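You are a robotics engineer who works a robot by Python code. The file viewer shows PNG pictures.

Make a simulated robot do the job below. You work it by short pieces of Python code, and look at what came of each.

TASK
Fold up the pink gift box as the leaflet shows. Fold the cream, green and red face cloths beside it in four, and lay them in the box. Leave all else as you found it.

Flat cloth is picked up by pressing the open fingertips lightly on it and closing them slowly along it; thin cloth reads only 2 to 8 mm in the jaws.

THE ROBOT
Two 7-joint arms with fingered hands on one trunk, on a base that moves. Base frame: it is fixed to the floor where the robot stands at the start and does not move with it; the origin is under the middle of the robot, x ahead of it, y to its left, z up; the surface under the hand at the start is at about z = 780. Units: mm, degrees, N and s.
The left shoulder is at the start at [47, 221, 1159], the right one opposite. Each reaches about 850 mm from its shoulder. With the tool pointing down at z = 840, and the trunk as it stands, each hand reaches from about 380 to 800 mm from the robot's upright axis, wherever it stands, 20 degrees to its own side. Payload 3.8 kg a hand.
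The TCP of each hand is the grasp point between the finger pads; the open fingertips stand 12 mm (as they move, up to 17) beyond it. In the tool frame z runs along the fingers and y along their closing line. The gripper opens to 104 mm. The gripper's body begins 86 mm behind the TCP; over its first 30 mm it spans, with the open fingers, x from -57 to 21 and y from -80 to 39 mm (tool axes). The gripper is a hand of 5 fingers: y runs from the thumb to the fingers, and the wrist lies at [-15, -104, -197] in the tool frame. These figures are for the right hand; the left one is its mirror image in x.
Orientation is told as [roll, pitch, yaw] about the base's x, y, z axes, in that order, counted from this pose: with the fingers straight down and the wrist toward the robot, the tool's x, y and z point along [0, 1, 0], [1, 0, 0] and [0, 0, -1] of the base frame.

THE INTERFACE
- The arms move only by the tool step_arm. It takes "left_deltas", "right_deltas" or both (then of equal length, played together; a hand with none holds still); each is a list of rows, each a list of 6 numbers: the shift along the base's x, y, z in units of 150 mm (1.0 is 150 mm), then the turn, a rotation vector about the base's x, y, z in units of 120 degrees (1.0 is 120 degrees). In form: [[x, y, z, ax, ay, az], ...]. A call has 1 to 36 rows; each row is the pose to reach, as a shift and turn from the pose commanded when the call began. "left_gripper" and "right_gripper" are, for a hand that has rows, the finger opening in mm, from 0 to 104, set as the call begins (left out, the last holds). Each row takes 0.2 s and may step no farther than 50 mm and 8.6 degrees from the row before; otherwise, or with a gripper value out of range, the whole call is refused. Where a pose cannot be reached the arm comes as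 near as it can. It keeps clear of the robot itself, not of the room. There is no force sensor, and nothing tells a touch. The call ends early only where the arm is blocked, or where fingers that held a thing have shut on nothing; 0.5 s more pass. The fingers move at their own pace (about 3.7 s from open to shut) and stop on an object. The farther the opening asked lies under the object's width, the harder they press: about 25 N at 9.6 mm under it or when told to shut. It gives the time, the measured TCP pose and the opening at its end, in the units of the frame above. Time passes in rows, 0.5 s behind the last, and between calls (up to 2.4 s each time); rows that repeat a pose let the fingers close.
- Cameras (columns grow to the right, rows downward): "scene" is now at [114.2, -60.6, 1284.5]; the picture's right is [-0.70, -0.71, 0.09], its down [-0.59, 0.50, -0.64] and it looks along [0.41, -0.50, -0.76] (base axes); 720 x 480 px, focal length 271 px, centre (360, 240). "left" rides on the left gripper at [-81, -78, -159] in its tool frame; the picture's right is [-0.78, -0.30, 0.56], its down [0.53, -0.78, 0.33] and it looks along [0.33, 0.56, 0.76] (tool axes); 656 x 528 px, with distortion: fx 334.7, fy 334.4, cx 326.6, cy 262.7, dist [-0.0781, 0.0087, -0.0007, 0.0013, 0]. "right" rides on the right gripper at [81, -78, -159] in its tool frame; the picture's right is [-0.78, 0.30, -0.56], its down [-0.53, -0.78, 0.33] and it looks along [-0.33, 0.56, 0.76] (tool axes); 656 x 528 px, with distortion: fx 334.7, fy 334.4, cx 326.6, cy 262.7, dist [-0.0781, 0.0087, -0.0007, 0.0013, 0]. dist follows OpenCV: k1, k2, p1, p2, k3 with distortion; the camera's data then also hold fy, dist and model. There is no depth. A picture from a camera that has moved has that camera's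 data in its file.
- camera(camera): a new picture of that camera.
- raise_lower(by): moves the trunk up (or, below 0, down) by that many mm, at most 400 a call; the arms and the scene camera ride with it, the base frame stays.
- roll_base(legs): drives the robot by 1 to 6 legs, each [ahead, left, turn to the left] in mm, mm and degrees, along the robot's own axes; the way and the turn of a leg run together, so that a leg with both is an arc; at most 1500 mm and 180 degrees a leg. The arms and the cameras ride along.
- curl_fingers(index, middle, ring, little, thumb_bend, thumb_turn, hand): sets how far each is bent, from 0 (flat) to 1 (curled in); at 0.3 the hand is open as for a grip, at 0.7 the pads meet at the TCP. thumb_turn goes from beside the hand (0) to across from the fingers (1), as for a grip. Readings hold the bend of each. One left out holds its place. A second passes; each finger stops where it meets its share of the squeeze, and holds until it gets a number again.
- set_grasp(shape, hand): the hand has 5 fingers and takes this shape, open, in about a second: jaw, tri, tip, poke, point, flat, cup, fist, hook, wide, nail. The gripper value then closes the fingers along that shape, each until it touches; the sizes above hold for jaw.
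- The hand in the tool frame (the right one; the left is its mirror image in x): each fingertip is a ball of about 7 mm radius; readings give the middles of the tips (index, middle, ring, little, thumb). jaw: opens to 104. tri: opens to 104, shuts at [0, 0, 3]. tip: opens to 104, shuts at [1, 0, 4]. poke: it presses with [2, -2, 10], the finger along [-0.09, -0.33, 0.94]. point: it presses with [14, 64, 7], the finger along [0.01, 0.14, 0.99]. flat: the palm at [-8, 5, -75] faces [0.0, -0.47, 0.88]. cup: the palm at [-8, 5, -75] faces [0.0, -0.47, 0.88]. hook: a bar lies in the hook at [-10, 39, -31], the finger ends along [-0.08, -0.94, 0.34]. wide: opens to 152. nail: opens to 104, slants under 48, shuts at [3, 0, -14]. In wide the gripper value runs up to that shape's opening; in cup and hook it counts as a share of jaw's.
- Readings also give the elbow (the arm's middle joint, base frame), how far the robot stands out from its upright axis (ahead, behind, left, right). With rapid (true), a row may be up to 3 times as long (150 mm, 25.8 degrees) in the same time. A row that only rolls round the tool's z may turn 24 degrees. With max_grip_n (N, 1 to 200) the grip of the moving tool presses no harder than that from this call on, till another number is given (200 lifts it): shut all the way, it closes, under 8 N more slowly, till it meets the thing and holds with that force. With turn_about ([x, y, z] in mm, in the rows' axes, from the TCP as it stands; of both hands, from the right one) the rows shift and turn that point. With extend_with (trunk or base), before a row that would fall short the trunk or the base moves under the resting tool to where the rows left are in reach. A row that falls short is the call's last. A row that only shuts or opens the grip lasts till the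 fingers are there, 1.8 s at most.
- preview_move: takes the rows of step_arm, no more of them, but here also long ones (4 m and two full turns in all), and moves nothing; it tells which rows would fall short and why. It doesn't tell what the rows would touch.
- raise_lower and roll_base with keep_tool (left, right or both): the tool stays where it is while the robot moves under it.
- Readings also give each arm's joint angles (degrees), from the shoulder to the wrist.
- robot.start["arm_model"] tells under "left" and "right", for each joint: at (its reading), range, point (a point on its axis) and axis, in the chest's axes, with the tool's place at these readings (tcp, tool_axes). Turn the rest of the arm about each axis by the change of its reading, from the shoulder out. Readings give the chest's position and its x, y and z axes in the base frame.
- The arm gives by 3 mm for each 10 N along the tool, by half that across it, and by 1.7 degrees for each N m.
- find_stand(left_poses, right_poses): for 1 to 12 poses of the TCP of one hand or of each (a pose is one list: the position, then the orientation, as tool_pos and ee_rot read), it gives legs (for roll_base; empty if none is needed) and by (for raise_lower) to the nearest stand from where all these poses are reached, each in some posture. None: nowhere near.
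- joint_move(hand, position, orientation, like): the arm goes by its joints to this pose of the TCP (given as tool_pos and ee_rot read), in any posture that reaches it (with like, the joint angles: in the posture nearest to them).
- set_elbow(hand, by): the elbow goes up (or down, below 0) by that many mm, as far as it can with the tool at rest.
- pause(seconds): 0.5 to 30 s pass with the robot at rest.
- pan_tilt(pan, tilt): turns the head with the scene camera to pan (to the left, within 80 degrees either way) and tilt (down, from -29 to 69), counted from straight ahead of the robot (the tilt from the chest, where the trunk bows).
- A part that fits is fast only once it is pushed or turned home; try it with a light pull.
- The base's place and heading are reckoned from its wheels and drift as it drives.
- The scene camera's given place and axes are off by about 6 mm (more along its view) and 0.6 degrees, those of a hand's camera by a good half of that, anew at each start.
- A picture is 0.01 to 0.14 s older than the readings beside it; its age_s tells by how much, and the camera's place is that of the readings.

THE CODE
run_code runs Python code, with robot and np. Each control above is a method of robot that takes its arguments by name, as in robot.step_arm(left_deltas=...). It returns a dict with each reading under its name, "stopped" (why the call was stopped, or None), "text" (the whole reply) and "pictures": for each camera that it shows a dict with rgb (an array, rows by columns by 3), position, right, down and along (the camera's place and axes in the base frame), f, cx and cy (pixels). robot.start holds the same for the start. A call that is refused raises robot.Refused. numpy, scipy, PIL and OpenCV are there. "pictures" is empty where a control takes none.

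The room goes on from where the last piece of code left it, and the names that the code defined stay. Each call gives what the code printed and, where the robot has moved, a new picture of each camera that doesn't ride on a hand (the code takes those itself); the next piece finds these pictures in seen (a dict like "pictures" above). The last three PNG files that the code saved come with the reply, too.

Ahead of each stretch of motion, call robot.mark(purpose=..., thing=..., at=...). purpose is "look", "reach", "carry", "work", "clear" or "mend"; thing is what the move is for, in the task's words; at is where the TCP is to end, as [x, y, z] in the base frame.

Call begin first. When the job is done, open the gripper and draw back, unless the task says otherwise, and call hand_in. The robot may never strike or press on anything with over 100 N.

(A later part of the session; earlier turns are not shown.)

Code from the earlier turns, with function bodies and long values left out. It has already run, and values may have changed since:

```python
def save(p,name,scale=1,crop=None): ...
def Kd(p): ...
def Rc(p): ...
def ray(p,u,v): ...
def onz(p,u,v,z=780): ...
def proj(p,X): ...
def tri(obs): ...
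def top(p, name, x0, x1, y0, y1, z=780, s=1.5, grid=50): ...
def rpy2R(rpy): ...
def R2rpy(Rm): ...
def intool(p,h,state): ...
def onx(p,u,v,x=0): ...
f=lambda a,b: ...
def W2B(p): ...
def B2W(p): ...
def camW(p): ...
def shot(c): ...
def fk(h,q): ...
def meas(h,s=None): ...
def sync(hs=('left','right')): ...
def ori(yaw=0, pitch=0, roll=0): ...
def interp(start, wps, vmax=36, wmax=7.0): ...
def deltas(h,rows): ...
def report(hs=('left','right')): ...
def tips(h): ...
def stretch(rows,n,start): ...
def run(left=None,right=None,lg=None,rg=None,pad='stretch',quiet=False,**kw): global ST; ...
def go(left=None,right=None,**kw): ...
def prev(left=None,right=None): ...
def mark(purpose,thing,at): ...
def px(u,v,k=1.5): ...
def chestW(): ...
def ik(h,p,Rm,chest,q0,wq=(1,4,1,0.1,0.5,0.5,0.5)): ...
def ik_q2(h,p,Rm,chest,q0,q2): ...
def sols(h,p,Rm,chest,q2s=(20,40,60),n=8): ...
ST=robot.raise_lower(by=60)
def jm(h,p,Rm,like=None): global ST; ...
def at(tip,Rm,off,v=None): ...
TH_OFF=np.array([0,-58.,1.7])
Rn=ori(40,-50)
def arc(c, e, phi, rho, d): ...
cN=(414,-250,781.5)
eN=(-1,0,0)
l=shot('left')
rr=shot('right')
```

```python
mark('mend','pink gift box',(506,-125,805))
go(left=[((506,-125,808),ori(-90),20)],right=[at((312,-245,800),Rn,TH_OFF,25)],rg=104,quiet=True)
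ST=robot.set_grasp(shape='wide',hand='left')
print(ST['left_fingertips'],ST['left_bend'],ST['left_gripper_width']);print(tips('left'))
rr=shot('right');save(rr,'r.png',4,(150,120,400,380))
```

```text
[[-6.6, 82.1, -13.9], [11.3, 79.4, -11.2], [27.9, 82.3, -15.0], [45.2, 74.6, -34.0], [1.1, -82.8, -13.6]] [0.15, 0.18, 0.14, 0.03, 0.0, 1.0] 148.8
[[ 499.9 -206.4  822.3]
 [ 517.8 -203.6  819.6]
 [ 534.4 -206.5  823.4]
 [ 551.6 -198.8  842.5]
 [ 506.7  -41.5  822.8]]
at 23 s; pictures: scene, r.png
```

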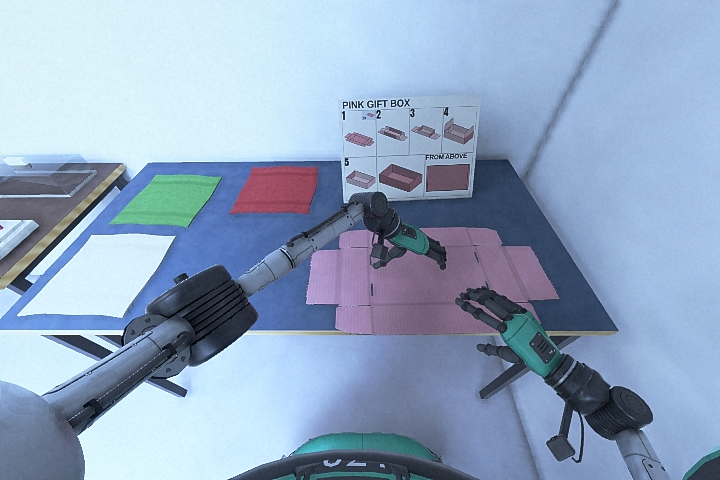

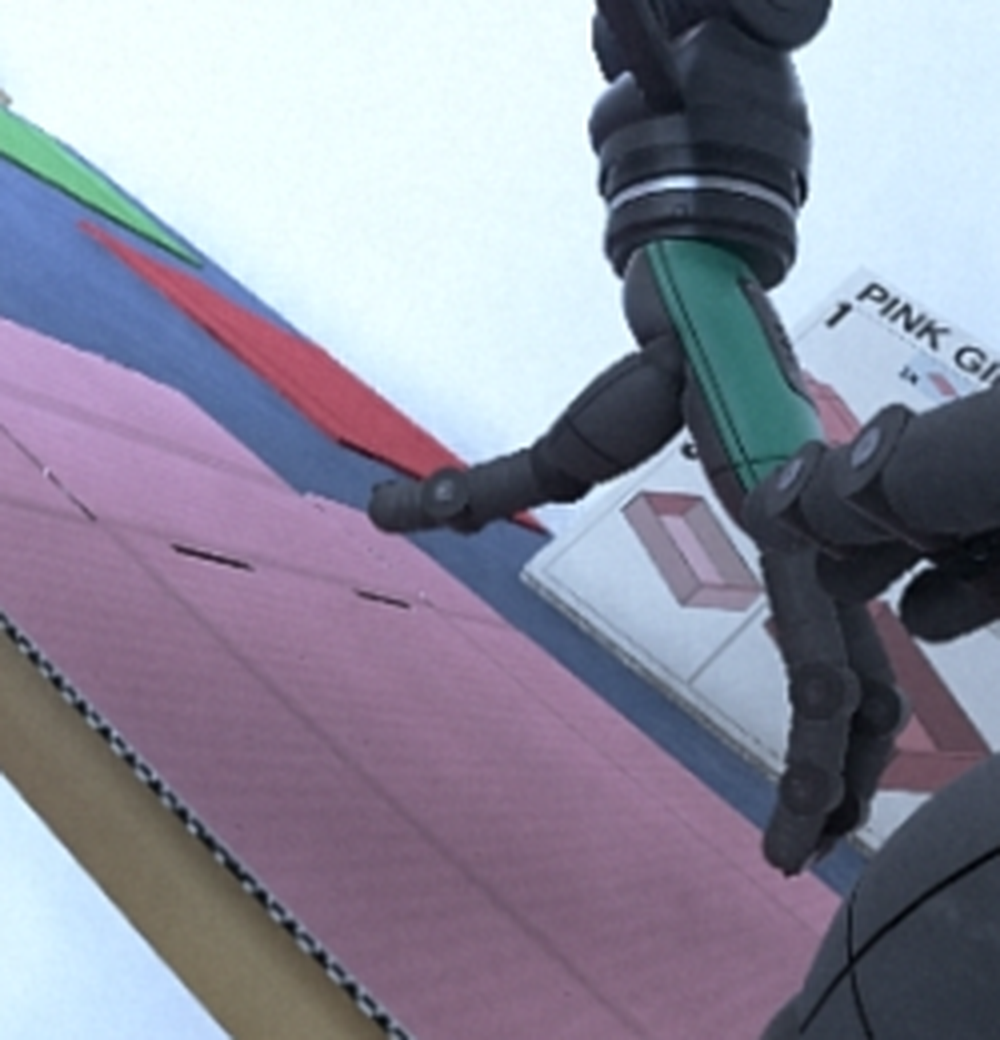

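```python
mark('carry','pink gift box',(482,45,774))
go(left=[((506,-125,785),ori(-90,-1),12),((506,-125,773),None,6)])
print(tips('left')[:,2],ST['left_bend'])
go(left=[((505,-115,773),ori(-90,-1),10),((482,35,773),ori(-90.5,-1),22),((481,45,773),None,10)],
   right=[at((285,-80,790),Rn,TH_OFF,25)])
print(tips('left')[:,2],ST['left_bend'])
l=shot('left');rr=shot('right');save(rr,'r.png',1.5)
top(l,'a.png',280,700,-320,260,z=783,s=2);top(rr,'b.png',280,700,-320,260,z=783,s=2)
```

```text
left W [ 506.  -125.5  777.4] rpy [  0.2  -1.  -89.9] err [-0.  -0.5  4.4] rot [ 0.  -0.2  0.1] w 152.0 q [57.0, -2.5, -65.6, 42.9, 80.4, -55.7, -61.3] elb [ 271.1  179.5 1057.9]
t 24.2 stopped None
[793.4 792.7 795.9 816.8 791.2] [0.14, 0.15, 0.13, 0.0, 0.0, 1.0]
left W [481.4  42.4 777.6] rpy [  0.3  -1.  -90.4] err [ 0.4 -2.6  4.6] rot [-0.  -0.3  0.1] w 152.0 q [48.1, 28.1, -61.7, 73.6, 85.1, -60.2, -63.2] elb [ 231.1  333.6 1039.1]
right W [312.3 -56.7 835.9] rpy [  0.  -50.2  39.7] err [-0.3  0.2  0.4] rot [ 0.1 -0.2 -0.3] w 99.1 q [-39.5, 11.1, -8.0, 119.8, 113.8, -29.4, -115.5] elb [-148.7 -272.4  994. ]
t 26.9 stopped None
[793.6 793.4 796.2 817.1 791.7] [0.14, 0.16, 0.13, 0.0, 0.0, 1.0]
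at 27 s; pictures: scene, r.png, a.png, b.png
```

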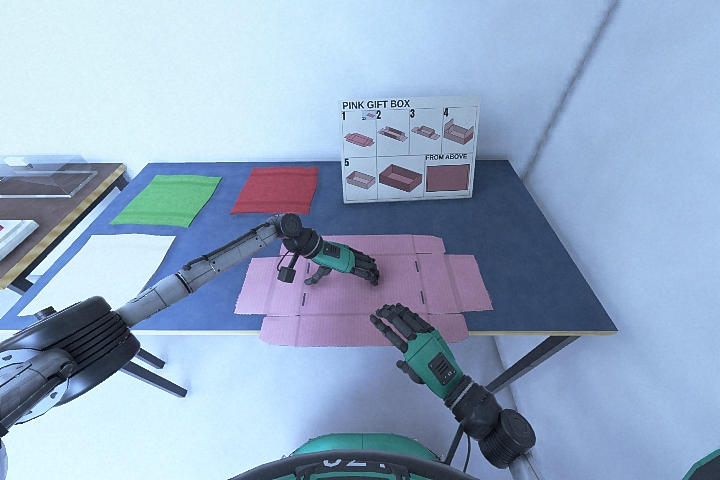

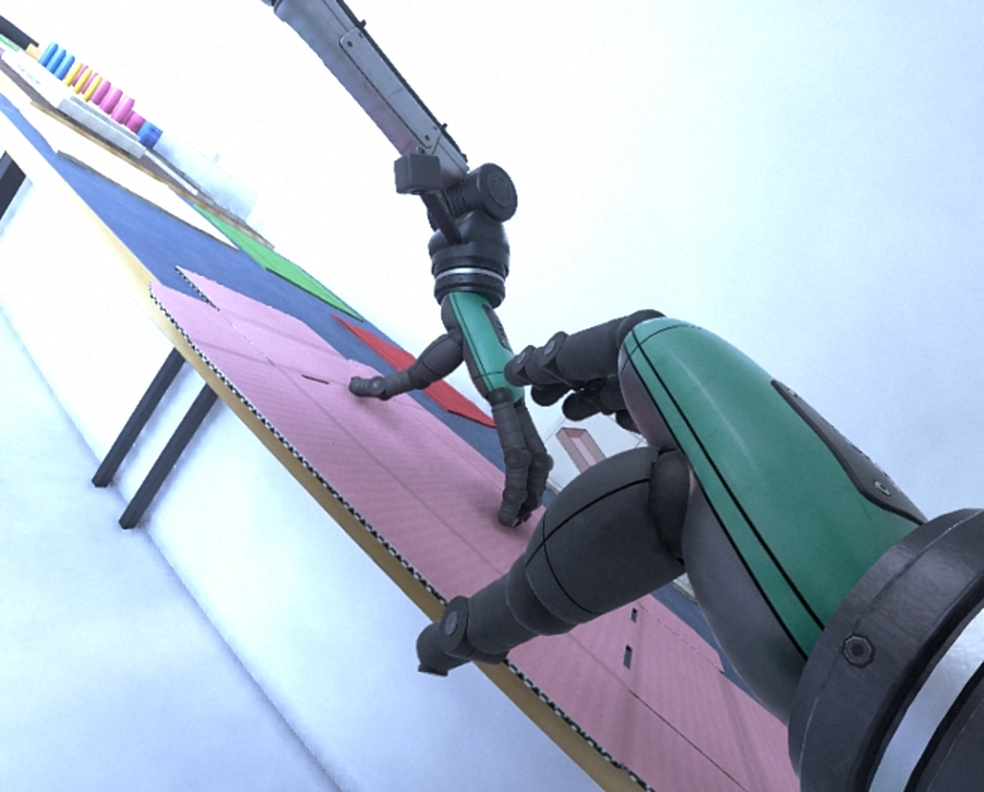

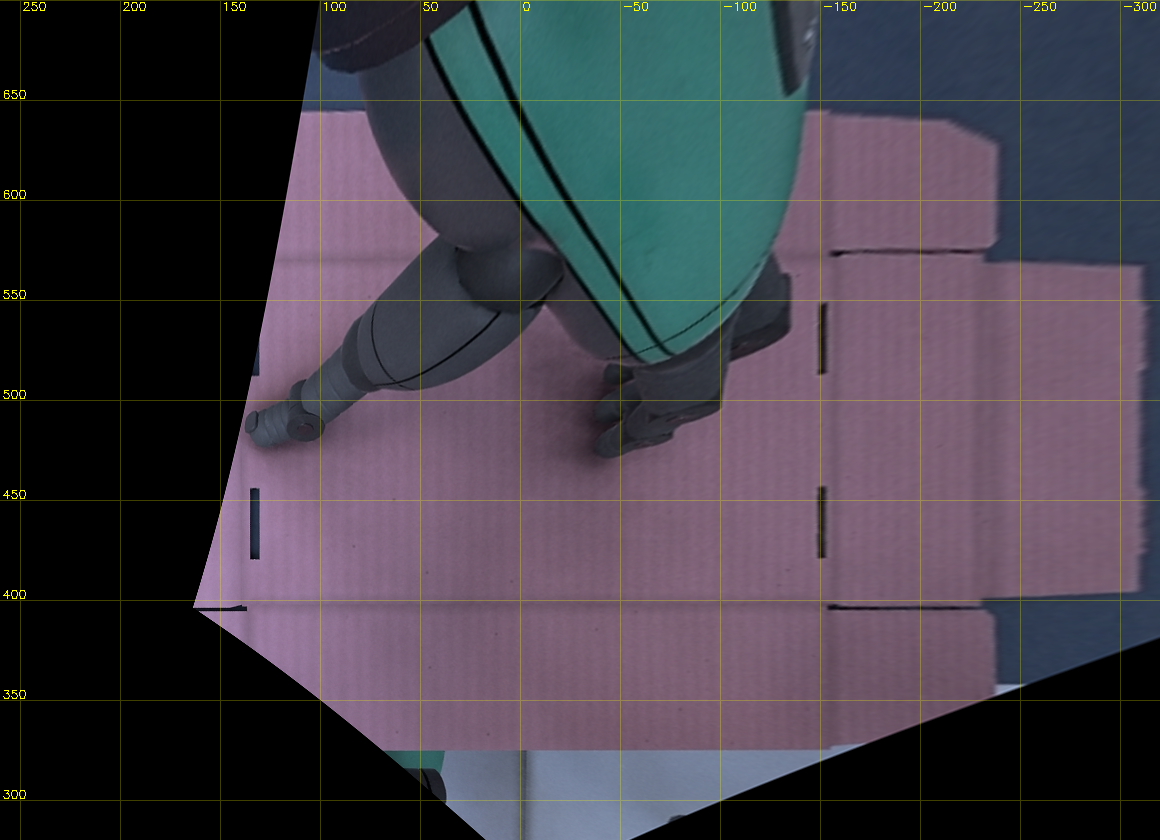

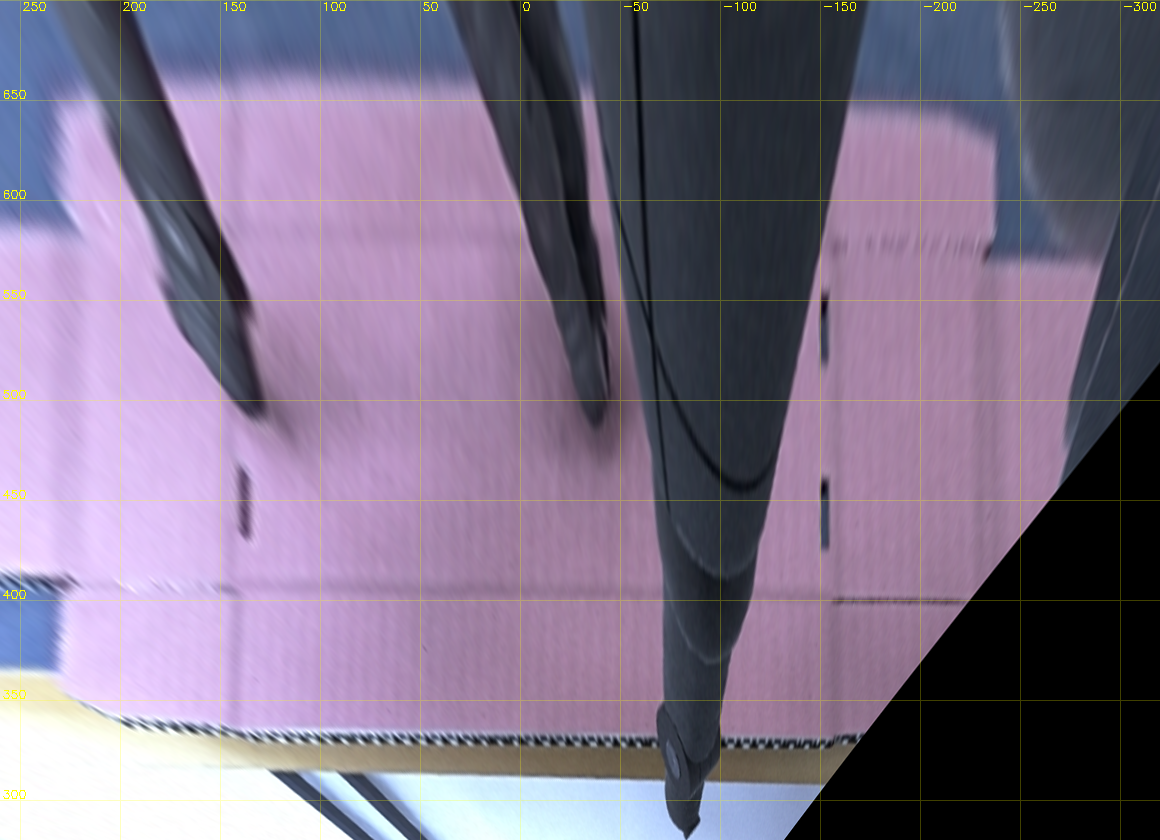

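```python
Rn=ori(40,-55);cN=(400,-85,782)
mark('work','pink gift box: near long wall',at(arc(cN,eN,120,56,9),Rn,TH_OFF)[0])
w=[at((310,-85,755),Rn,TH_OFF,24),at((339,-85,752),Rn,TH_OFF,16),at((339,-85,790),Rn,TH_OFF,13),at(arc(cN,eN,40,60,9),Rn,TH_OFF,13),at(arc(cN,eN,60,58,9),Rn,TH_OFF,12)]
prev(right=w)
go(right=w)
report(['left'])
l=shot('left');rr=shot('right');save(l,'l.png',1.5);save(rr,'r.png',1.5)
```

```text
every row is in reach
right fingertips at the last pose, as now bent (base frame): [[381.0, -161.0, 922.0], [388.0, -176.0, 922.0], [392.0, -193.0, 924.0], [382.0, -214.0, 934.0], [320.0, -192.0, 827.0]]
right W [386.4 -65.3 874.9] rpy [  0.4 -54.8  39.3] err [-1.3 -0.8 -1.3] rot [ 0.   0.3 -0.4] w 101.7 q [-24.9, 21.8, -12.6, 117.0, 124.6, -21.1, -112.8] elb [ -79.  -322.6  969. ]
t 29.6 stopped None
left W [483.1  44.  779.4] rpy [  0.4  -1.4 -89.9] err [ 2.1 -1.   6.4] rot [-0.4 -0.4  0.6] w 151.6 q [48.0, 28.4, -61.3, 73.8, 85.5, -60.0, -63.3] elb [ 230.4  335.4 1038.9]
t 29.6 stopped None
at 30 s; pictures: scene, l.png, r.png
```

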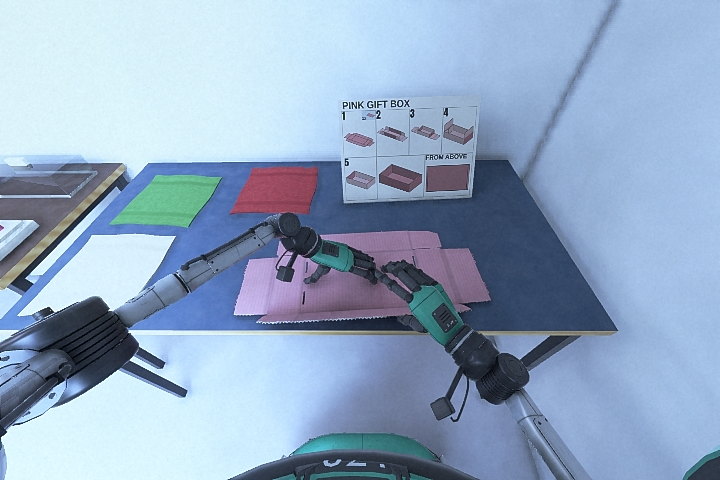

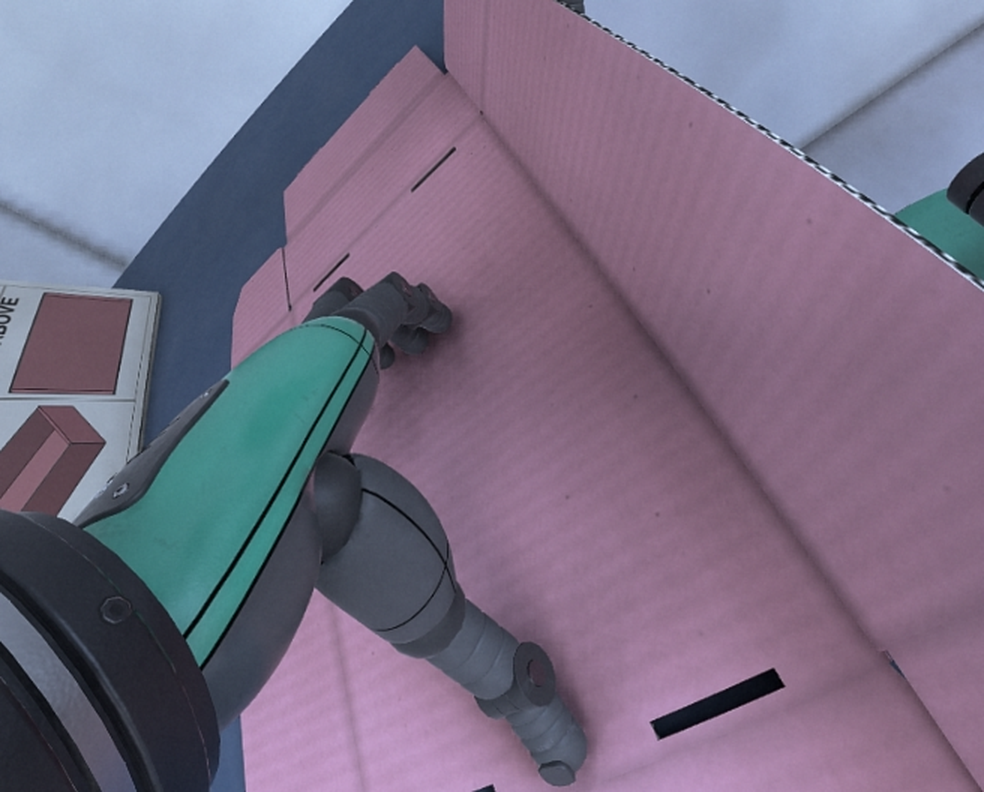

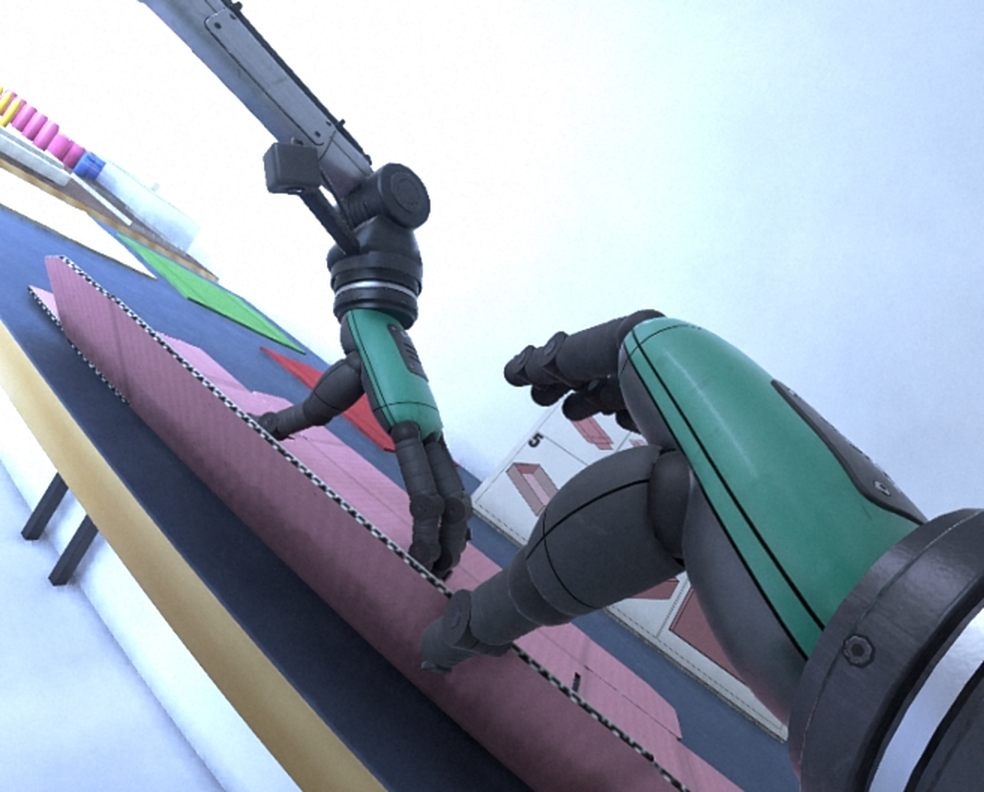

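```python
print(tips('left'),ST['left_bend'],ST['right_bend'])
top(l,'a.png',280,700,-320,260,z=783,s=2)
s=shot('scene');top(s,'b.png',280,700,-320,320,z=783,s=2)
save(rr,'r.png',3,(0,150,330,450))
```

```text
[[477.  -38.5 796. ]
 [493.5 -38.6 794.7]
 [510.5 -37.8 798.6]
 [529.4 -33.1 819.5]
 [483.6 127.4 791.9]] [0.14, 0.16, 0.13, 0.0, 0.0, 1.0] [0.3, 0.3, 0.3, 0.3, 0.32, 0.98]
at 30 s; pictures: a.png, b.png, r.png
```

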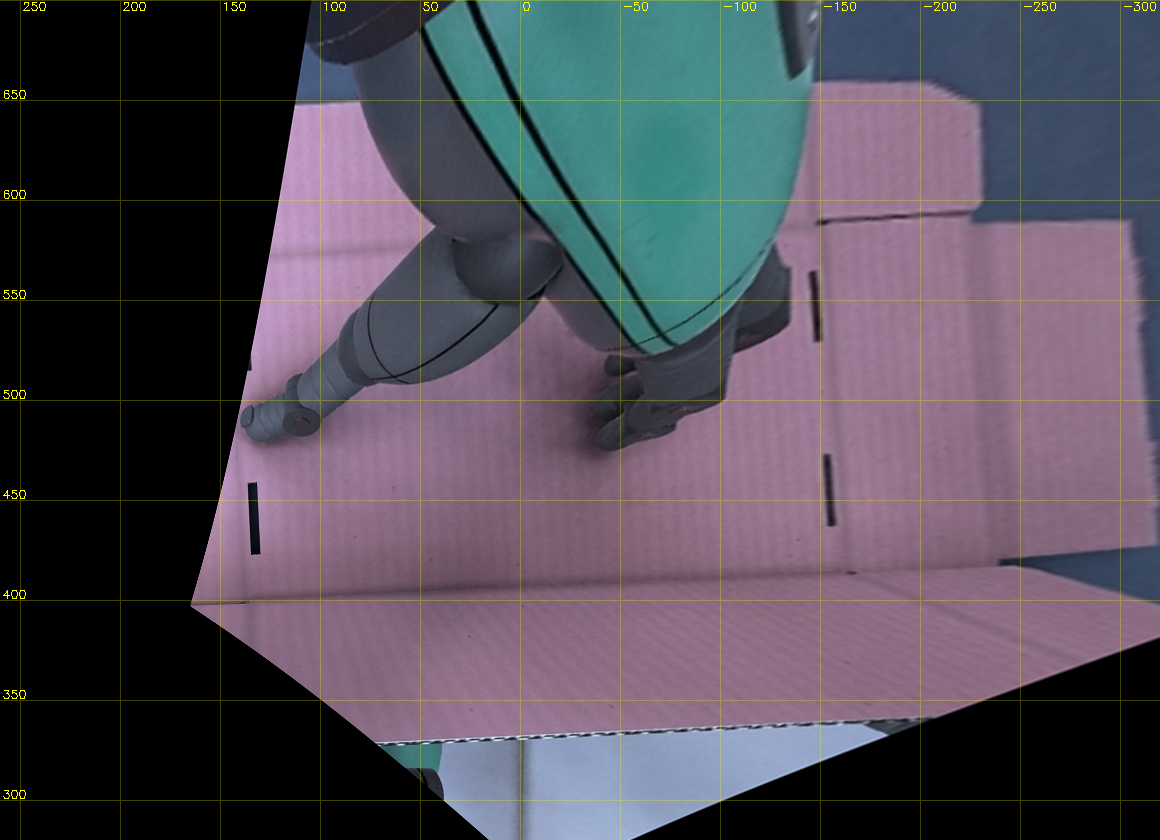

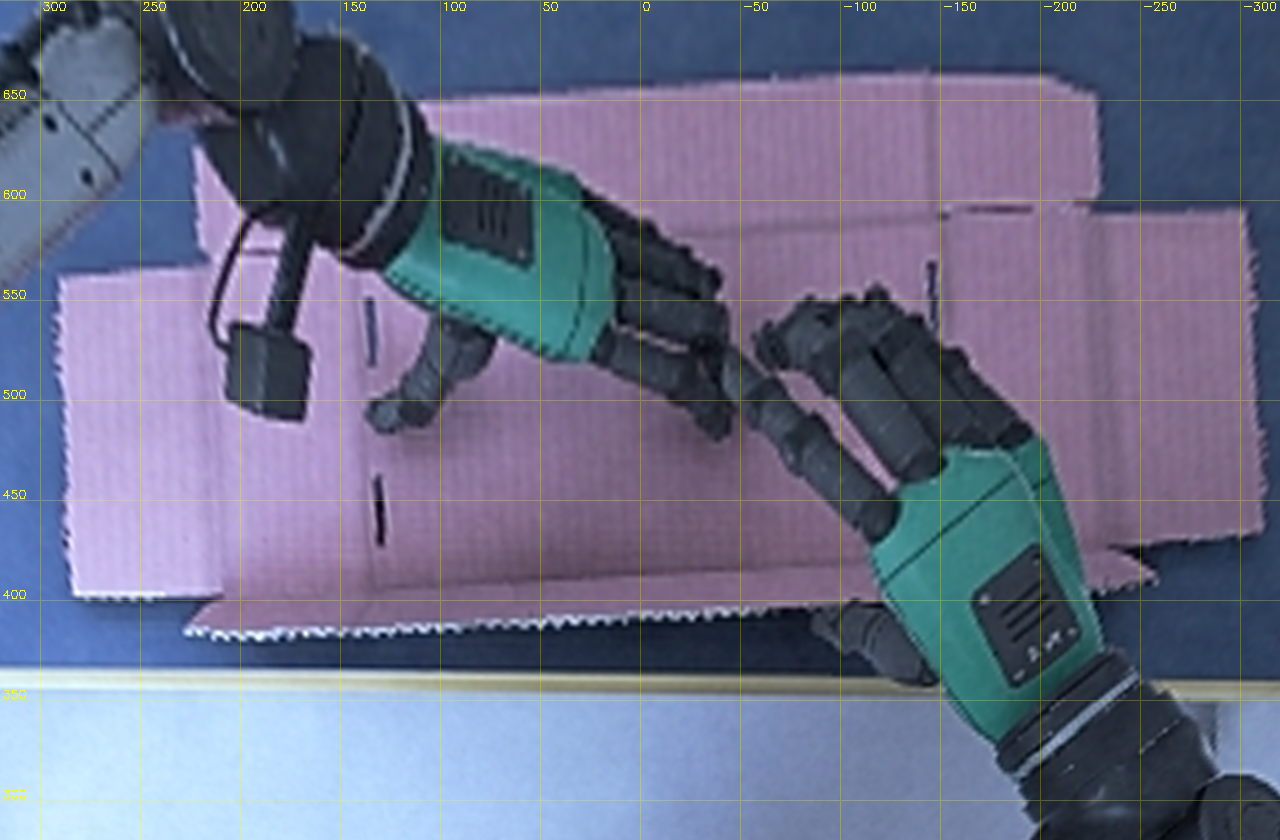

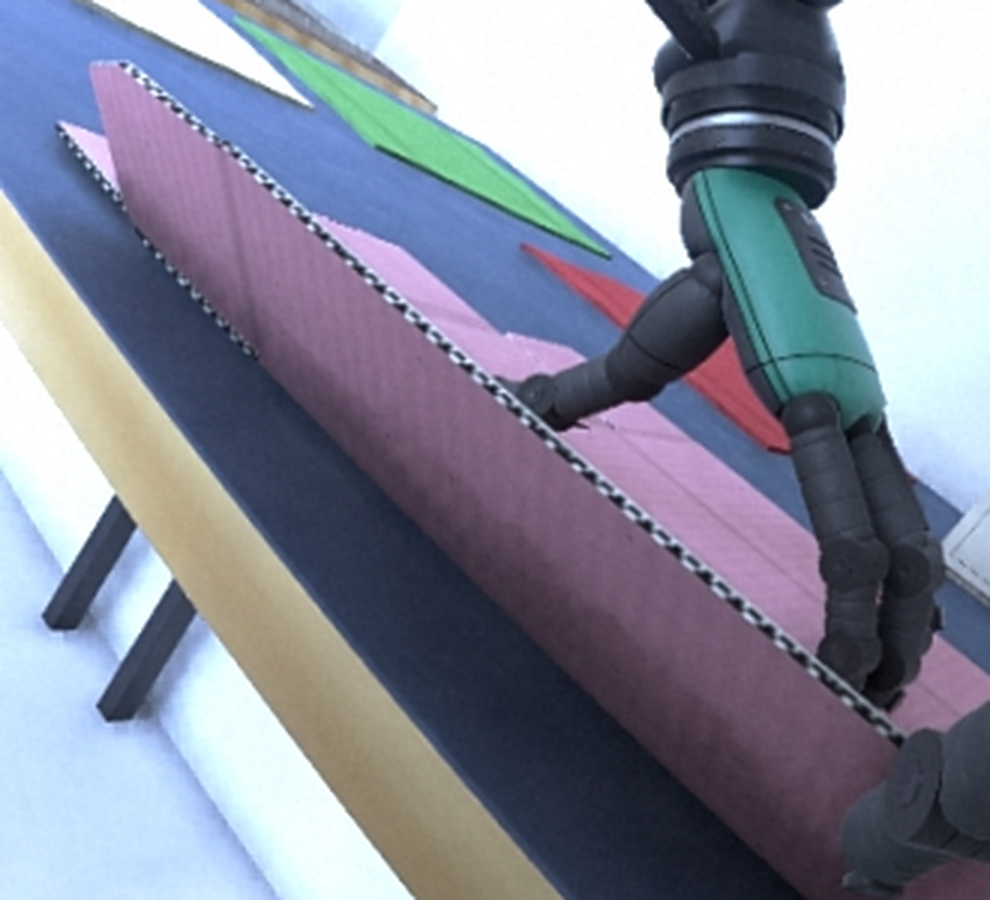

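```python
cN=(412,-78,782)
go(left=[((481,45,768.5),ori(-90.5,0.3),5)],quiet=True)
go(right=[at(arc(cN,eN,f,63,9),Rn,TH_OFF,14) for f in(68,80,92,104,115,124)])
report(['left'])
l=shot('left');save(l,'l.png',1.5)
top(l,'a.png',280,700,-320,260,z=783,s=2)
```

```text
right W [462.  -56.7 889.3] rpy [  0.7 -54.7  39.2] err [-2.1  0.8  1.6] rot [ 0.1  0.5 -0.2] w 99.5 q [-7.2, 26.2, -20.1, 108.7, 122.9, -14.9, -102.6] elb [   3.3 -340.4  956. ]
t 32.4 stopped None
left W [483.2  43.8 777.9] rpy [  0.8  -1.1 -90. ] err [ 2.2 -1.2  9.4] rot [-1.4 -0.8  0.5] w 151.8 q [48.1, 28.2, -61.5, 73.5, 84.9, -59.8, -63.3] elb [ 230.5  334.6 1038.9]
t 32.4 stopped None
at 32 s; pictures: scene, l.png, a.png
```

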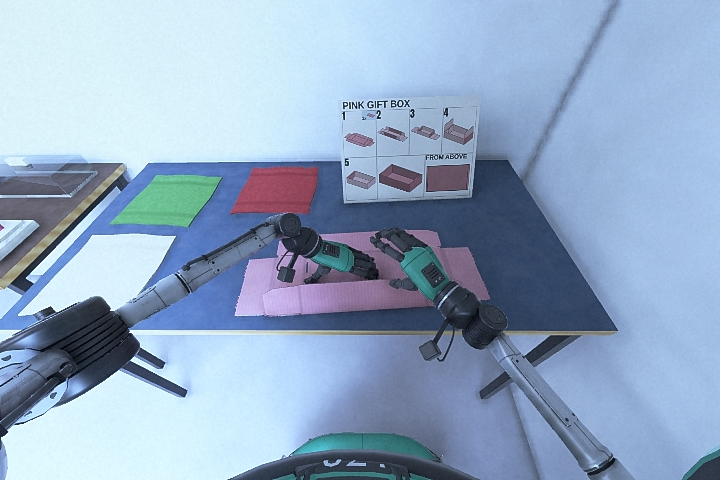

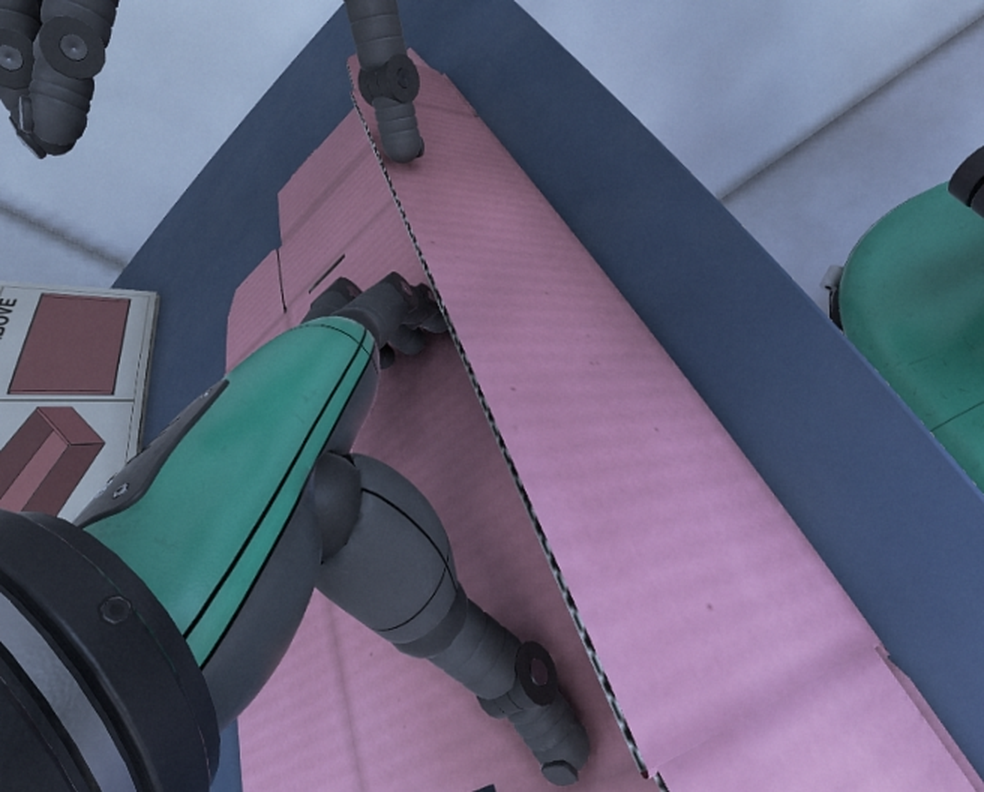

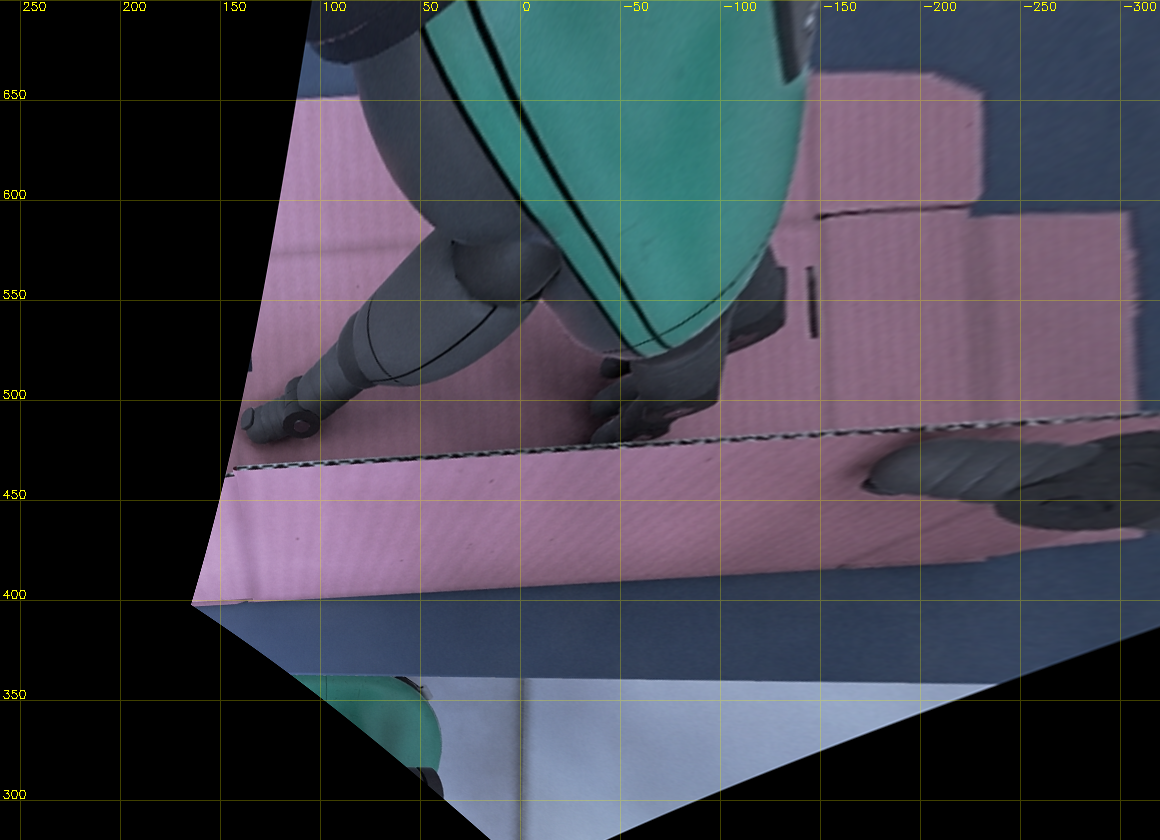

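```python
mark('clear','pink gift box: near long wall',(395,-70,900))
go(right=[at(arc(cN,eN,100,66,9),Rn,TH_OFF,14),at((378,-82,850),Rn,TH_OFF,18)])
l=shot('left');save(l,'l.png',1.5);rr=shot('right');save(rr,'r.png',1.5)
top(l,'a.png',280,700,-320,260,z=783,s=2)
print(l['position'])
```

```text
right W [402.7 -61.5 898.8] rpy [  0.1 -54.9  39.6] err [ 0.3 -0.   0.3] rot [-0.   0.1 -0.3] w 96.5 q [-20.6, 26.7, -15.5, 119.4, 123.3, -15.4, -106.9] elb [ -57.3 -345.2  970. ]
t 33.9 stopped None
[400.6 125.3 932.9]
at 34 s; pictures: scene, l.png, r.png, a.png
```

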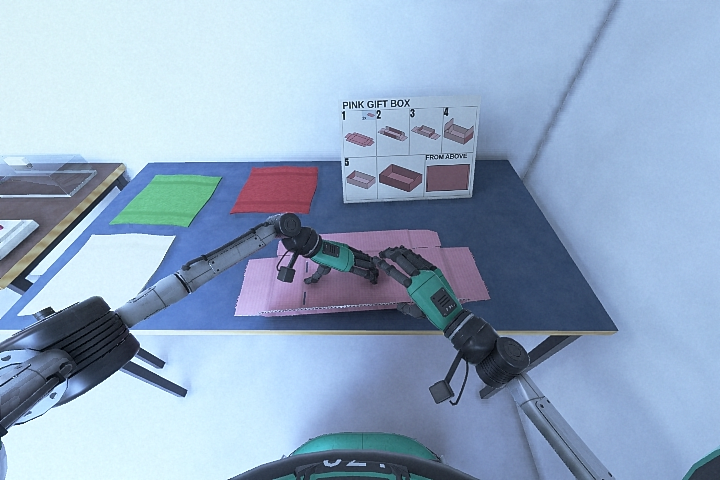

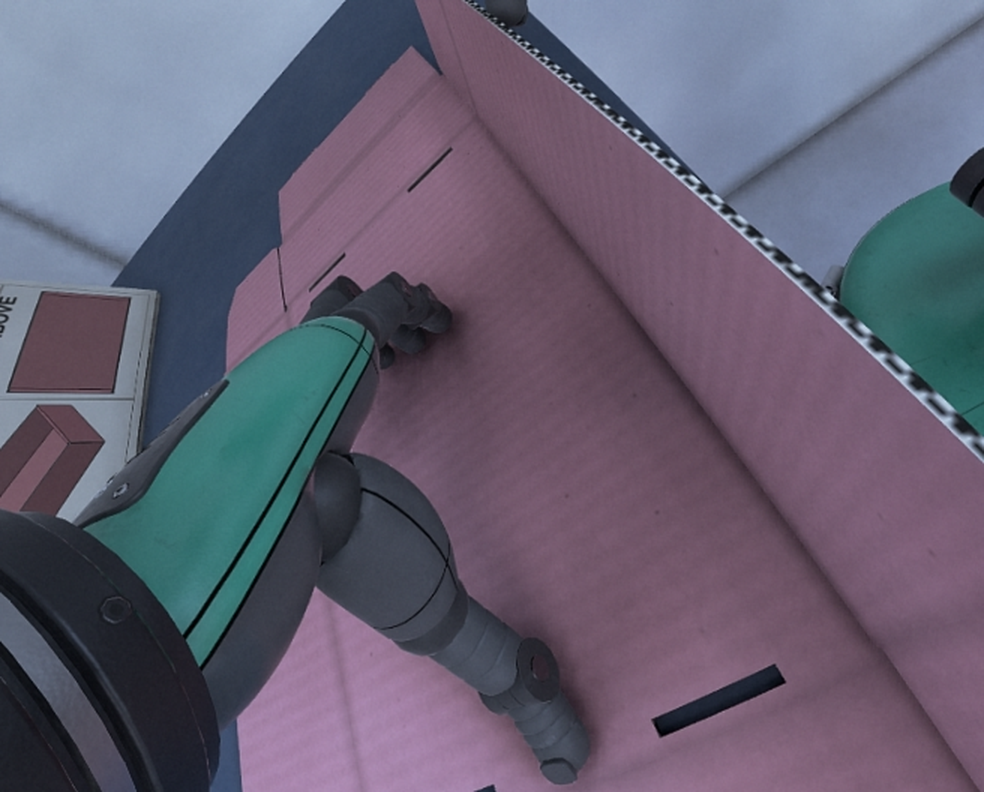

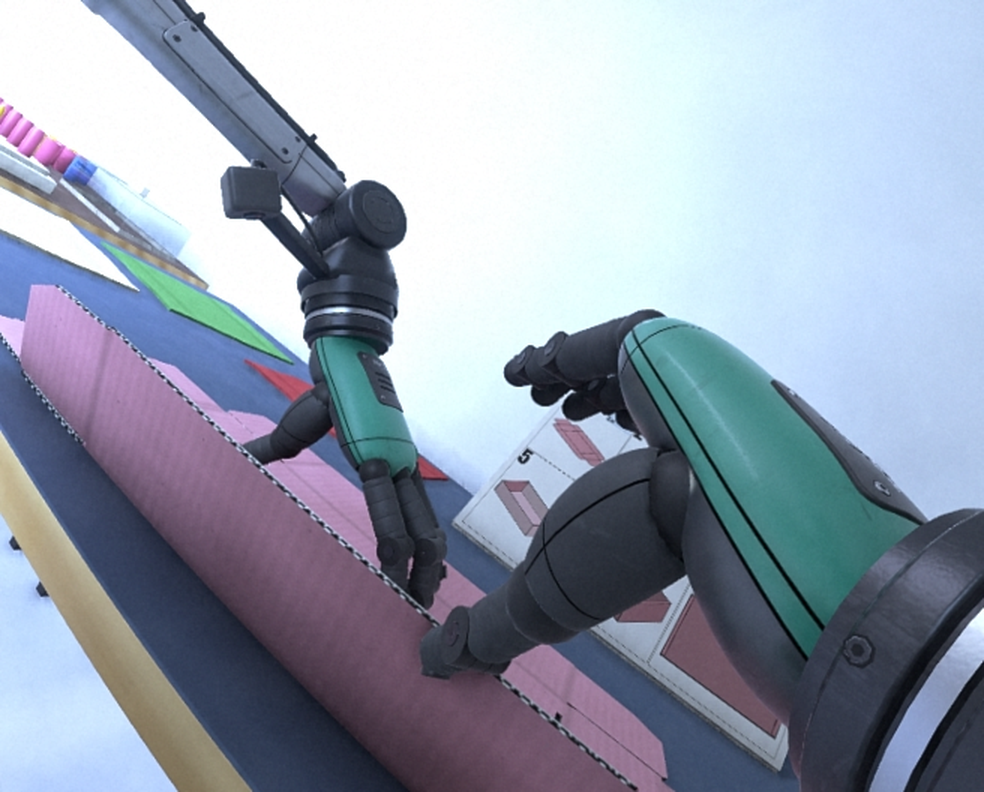

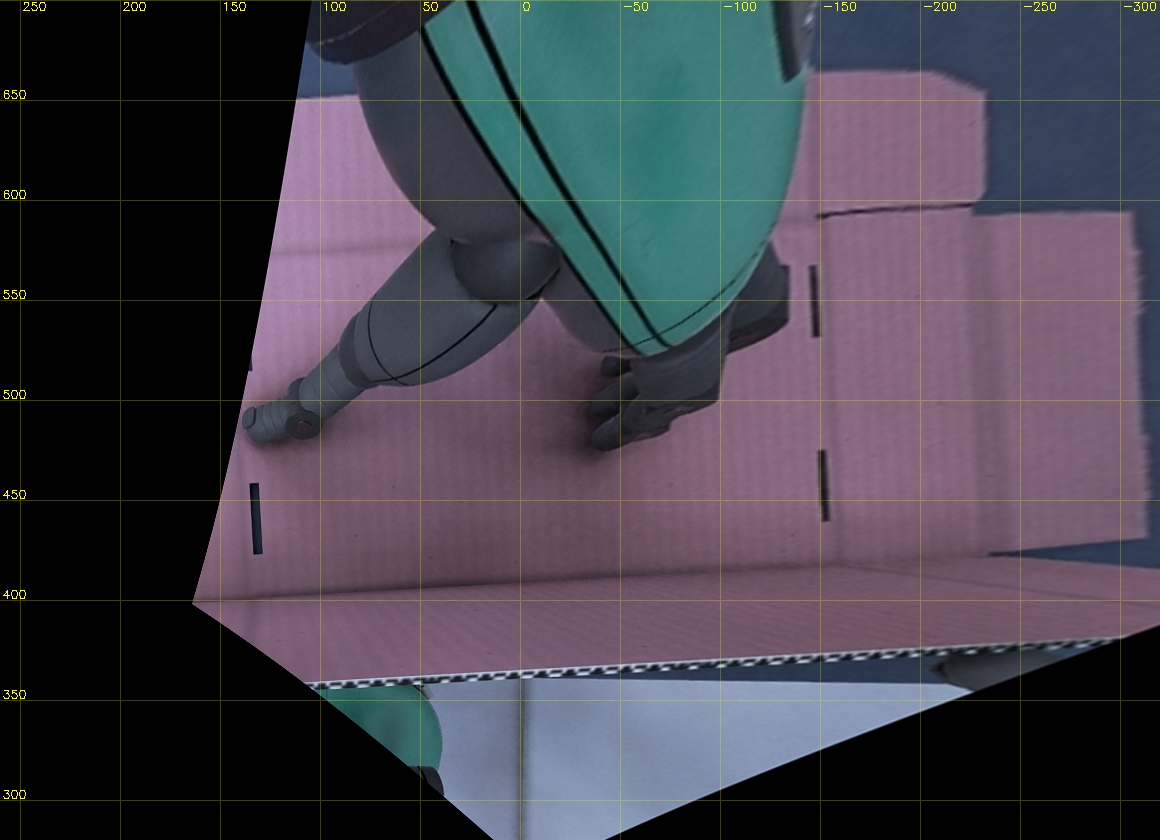

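```python
mark('work','pink gift box: near long wall',at(arc(cN,eN,143,60,10),Rn,TH_OFF)[0])
Rh=ori(-86.7,0)
go(left=[((483,45,786),None,18),((507,44,787),Rh,25),((507,44,769),Rh,9)],quiet=True)
go(right=[at(arc(cN,eN,f,r_,10),Rn,TH_OFF,16) for f,r_ in((85,64),(99,63),(113,62),(126,61),(136,60),(143,60))],rg=104)
report(['left']);print(tips('right')[4])
l=shot('left');save(l,'l.png',1.5)
top(l,'a.png',280,700,-320,260,z=783,s=2);print(l['position'])
```

```text
right W [475.9 -56.9 875.9] rpy [  0.7 -54.6  39.1] err [-2.5  0.7  1.3] rot [ 0.1  0.6 -0.3] w 94.6 q [-4.8, 23.7, -19.9, 103.9, 123.8, -17.1, -104.7] elb [  13.4 -329.6  949.9]
t 37.5 stopped None
left W [508.2  43.2 777.4] rpy [  0.7  -1.  -86.5] err [ 1.2 -0.8  8.4] rot [-1.  -0.8  0.2] w 152.0 q [49.7, 24.9, -60.3, 67.3, 84.3, -59.5, -63.1] elb [ 240.1  318.8 1040.1]
t 37.5 stopped None
[448.6 -75.6 827.6]
[420.1 118.8 933.1]
at 38 s; pictures: scene, l.png, a.png
```

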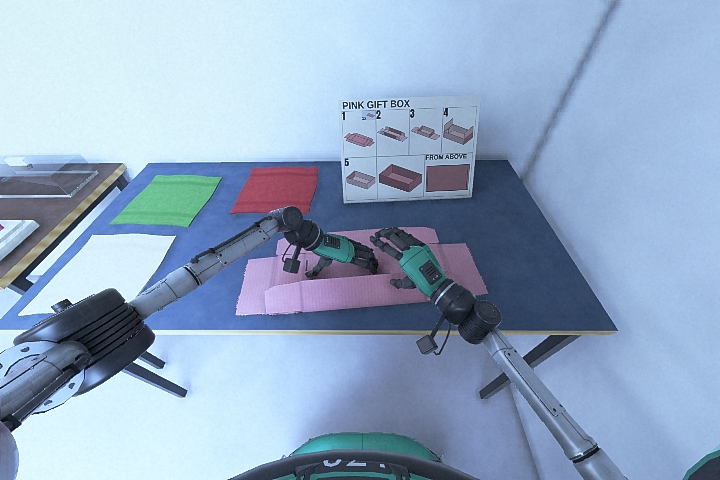

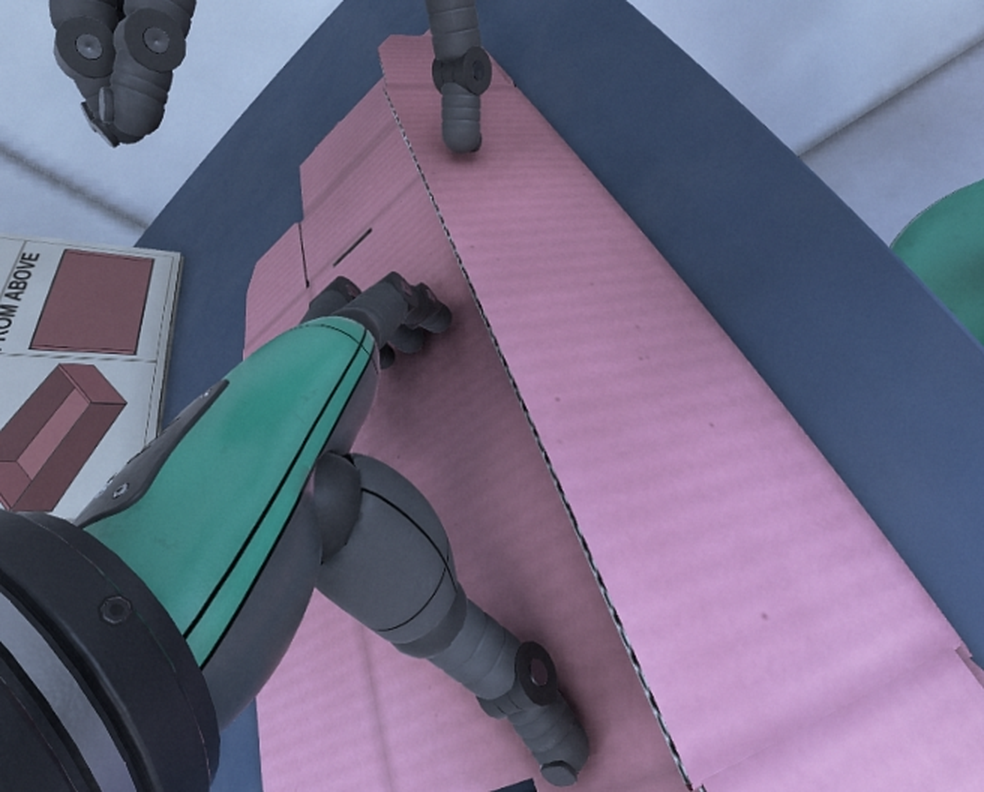

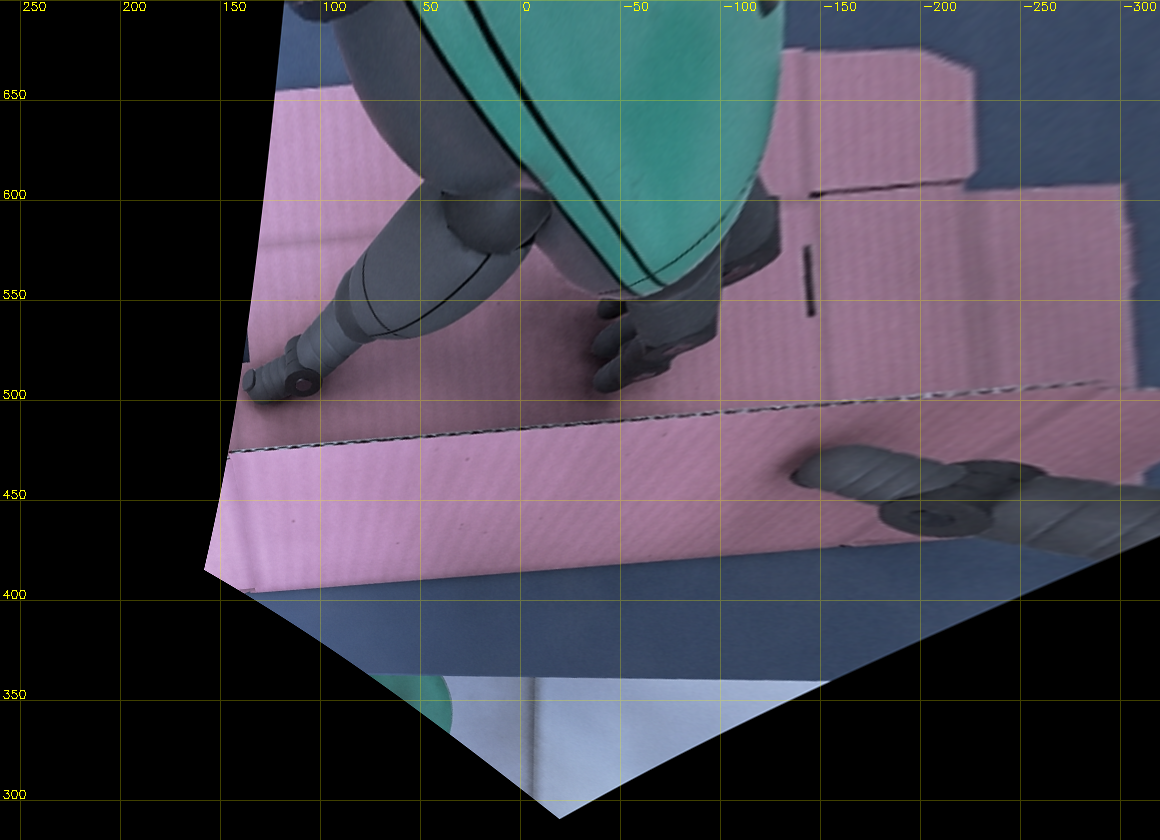

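```python
cN=(423,-78,782)
go(right=[at(arc(cN,eN,138,60,10),Rn,TH_OFF,14),at(arc(cN,eN,146,60,10),Rn,TH_OFF,9)])
l=shot('left');top(l,'a.png',280,700,-320,260,z=783,s=2);print(l['position'])
mark('clear','pink gift box: near long wall',(400,-60,900))
go(right=[at(arc(cN,eN,120,62,10),Rn,TH_OFF,16),at(arc(cN,eN,95,64,10),Rn,TH_OFF,16),at((380,-85,845),Rn,TH_OFF,20)])
l=shot('left');top(l,'b.png',280,700,-320,260,z=783,s=2);print(l['position'])
rr=shot('right');save(rr,'r.png',1.5)
```

```text
right W [486.7 -58.6 875.7] rpy [  0.9 -54.1  38.9] err [-4.8 -1.1  3.4] rot [-0.2  1.  -0.4] w 95.3 q [-2.2, 24.2, -20.9, 102.1, 123.1, -16.7, -102.8] elb [  25.4 -331.   949.9]
t 40.7 stopped None
[420.  117.7 933.6]
right W [404.5 -64.3 893.4] rpy [  0.2 -55.   39.6] err [ 0.1  0.2 -0.1] rot [ 0.1  0.1 -0.2] w 103.4 q [-20.6, 25.6, -14.7, 118.0, 123.6, -17.1, -107.7] elb [ -57.7 -340.   967.9]
t 42.8 stopped None
[421.4 118.2 933.2]
at 43 s; pictures: scene, a.png, b.png, r.png
```

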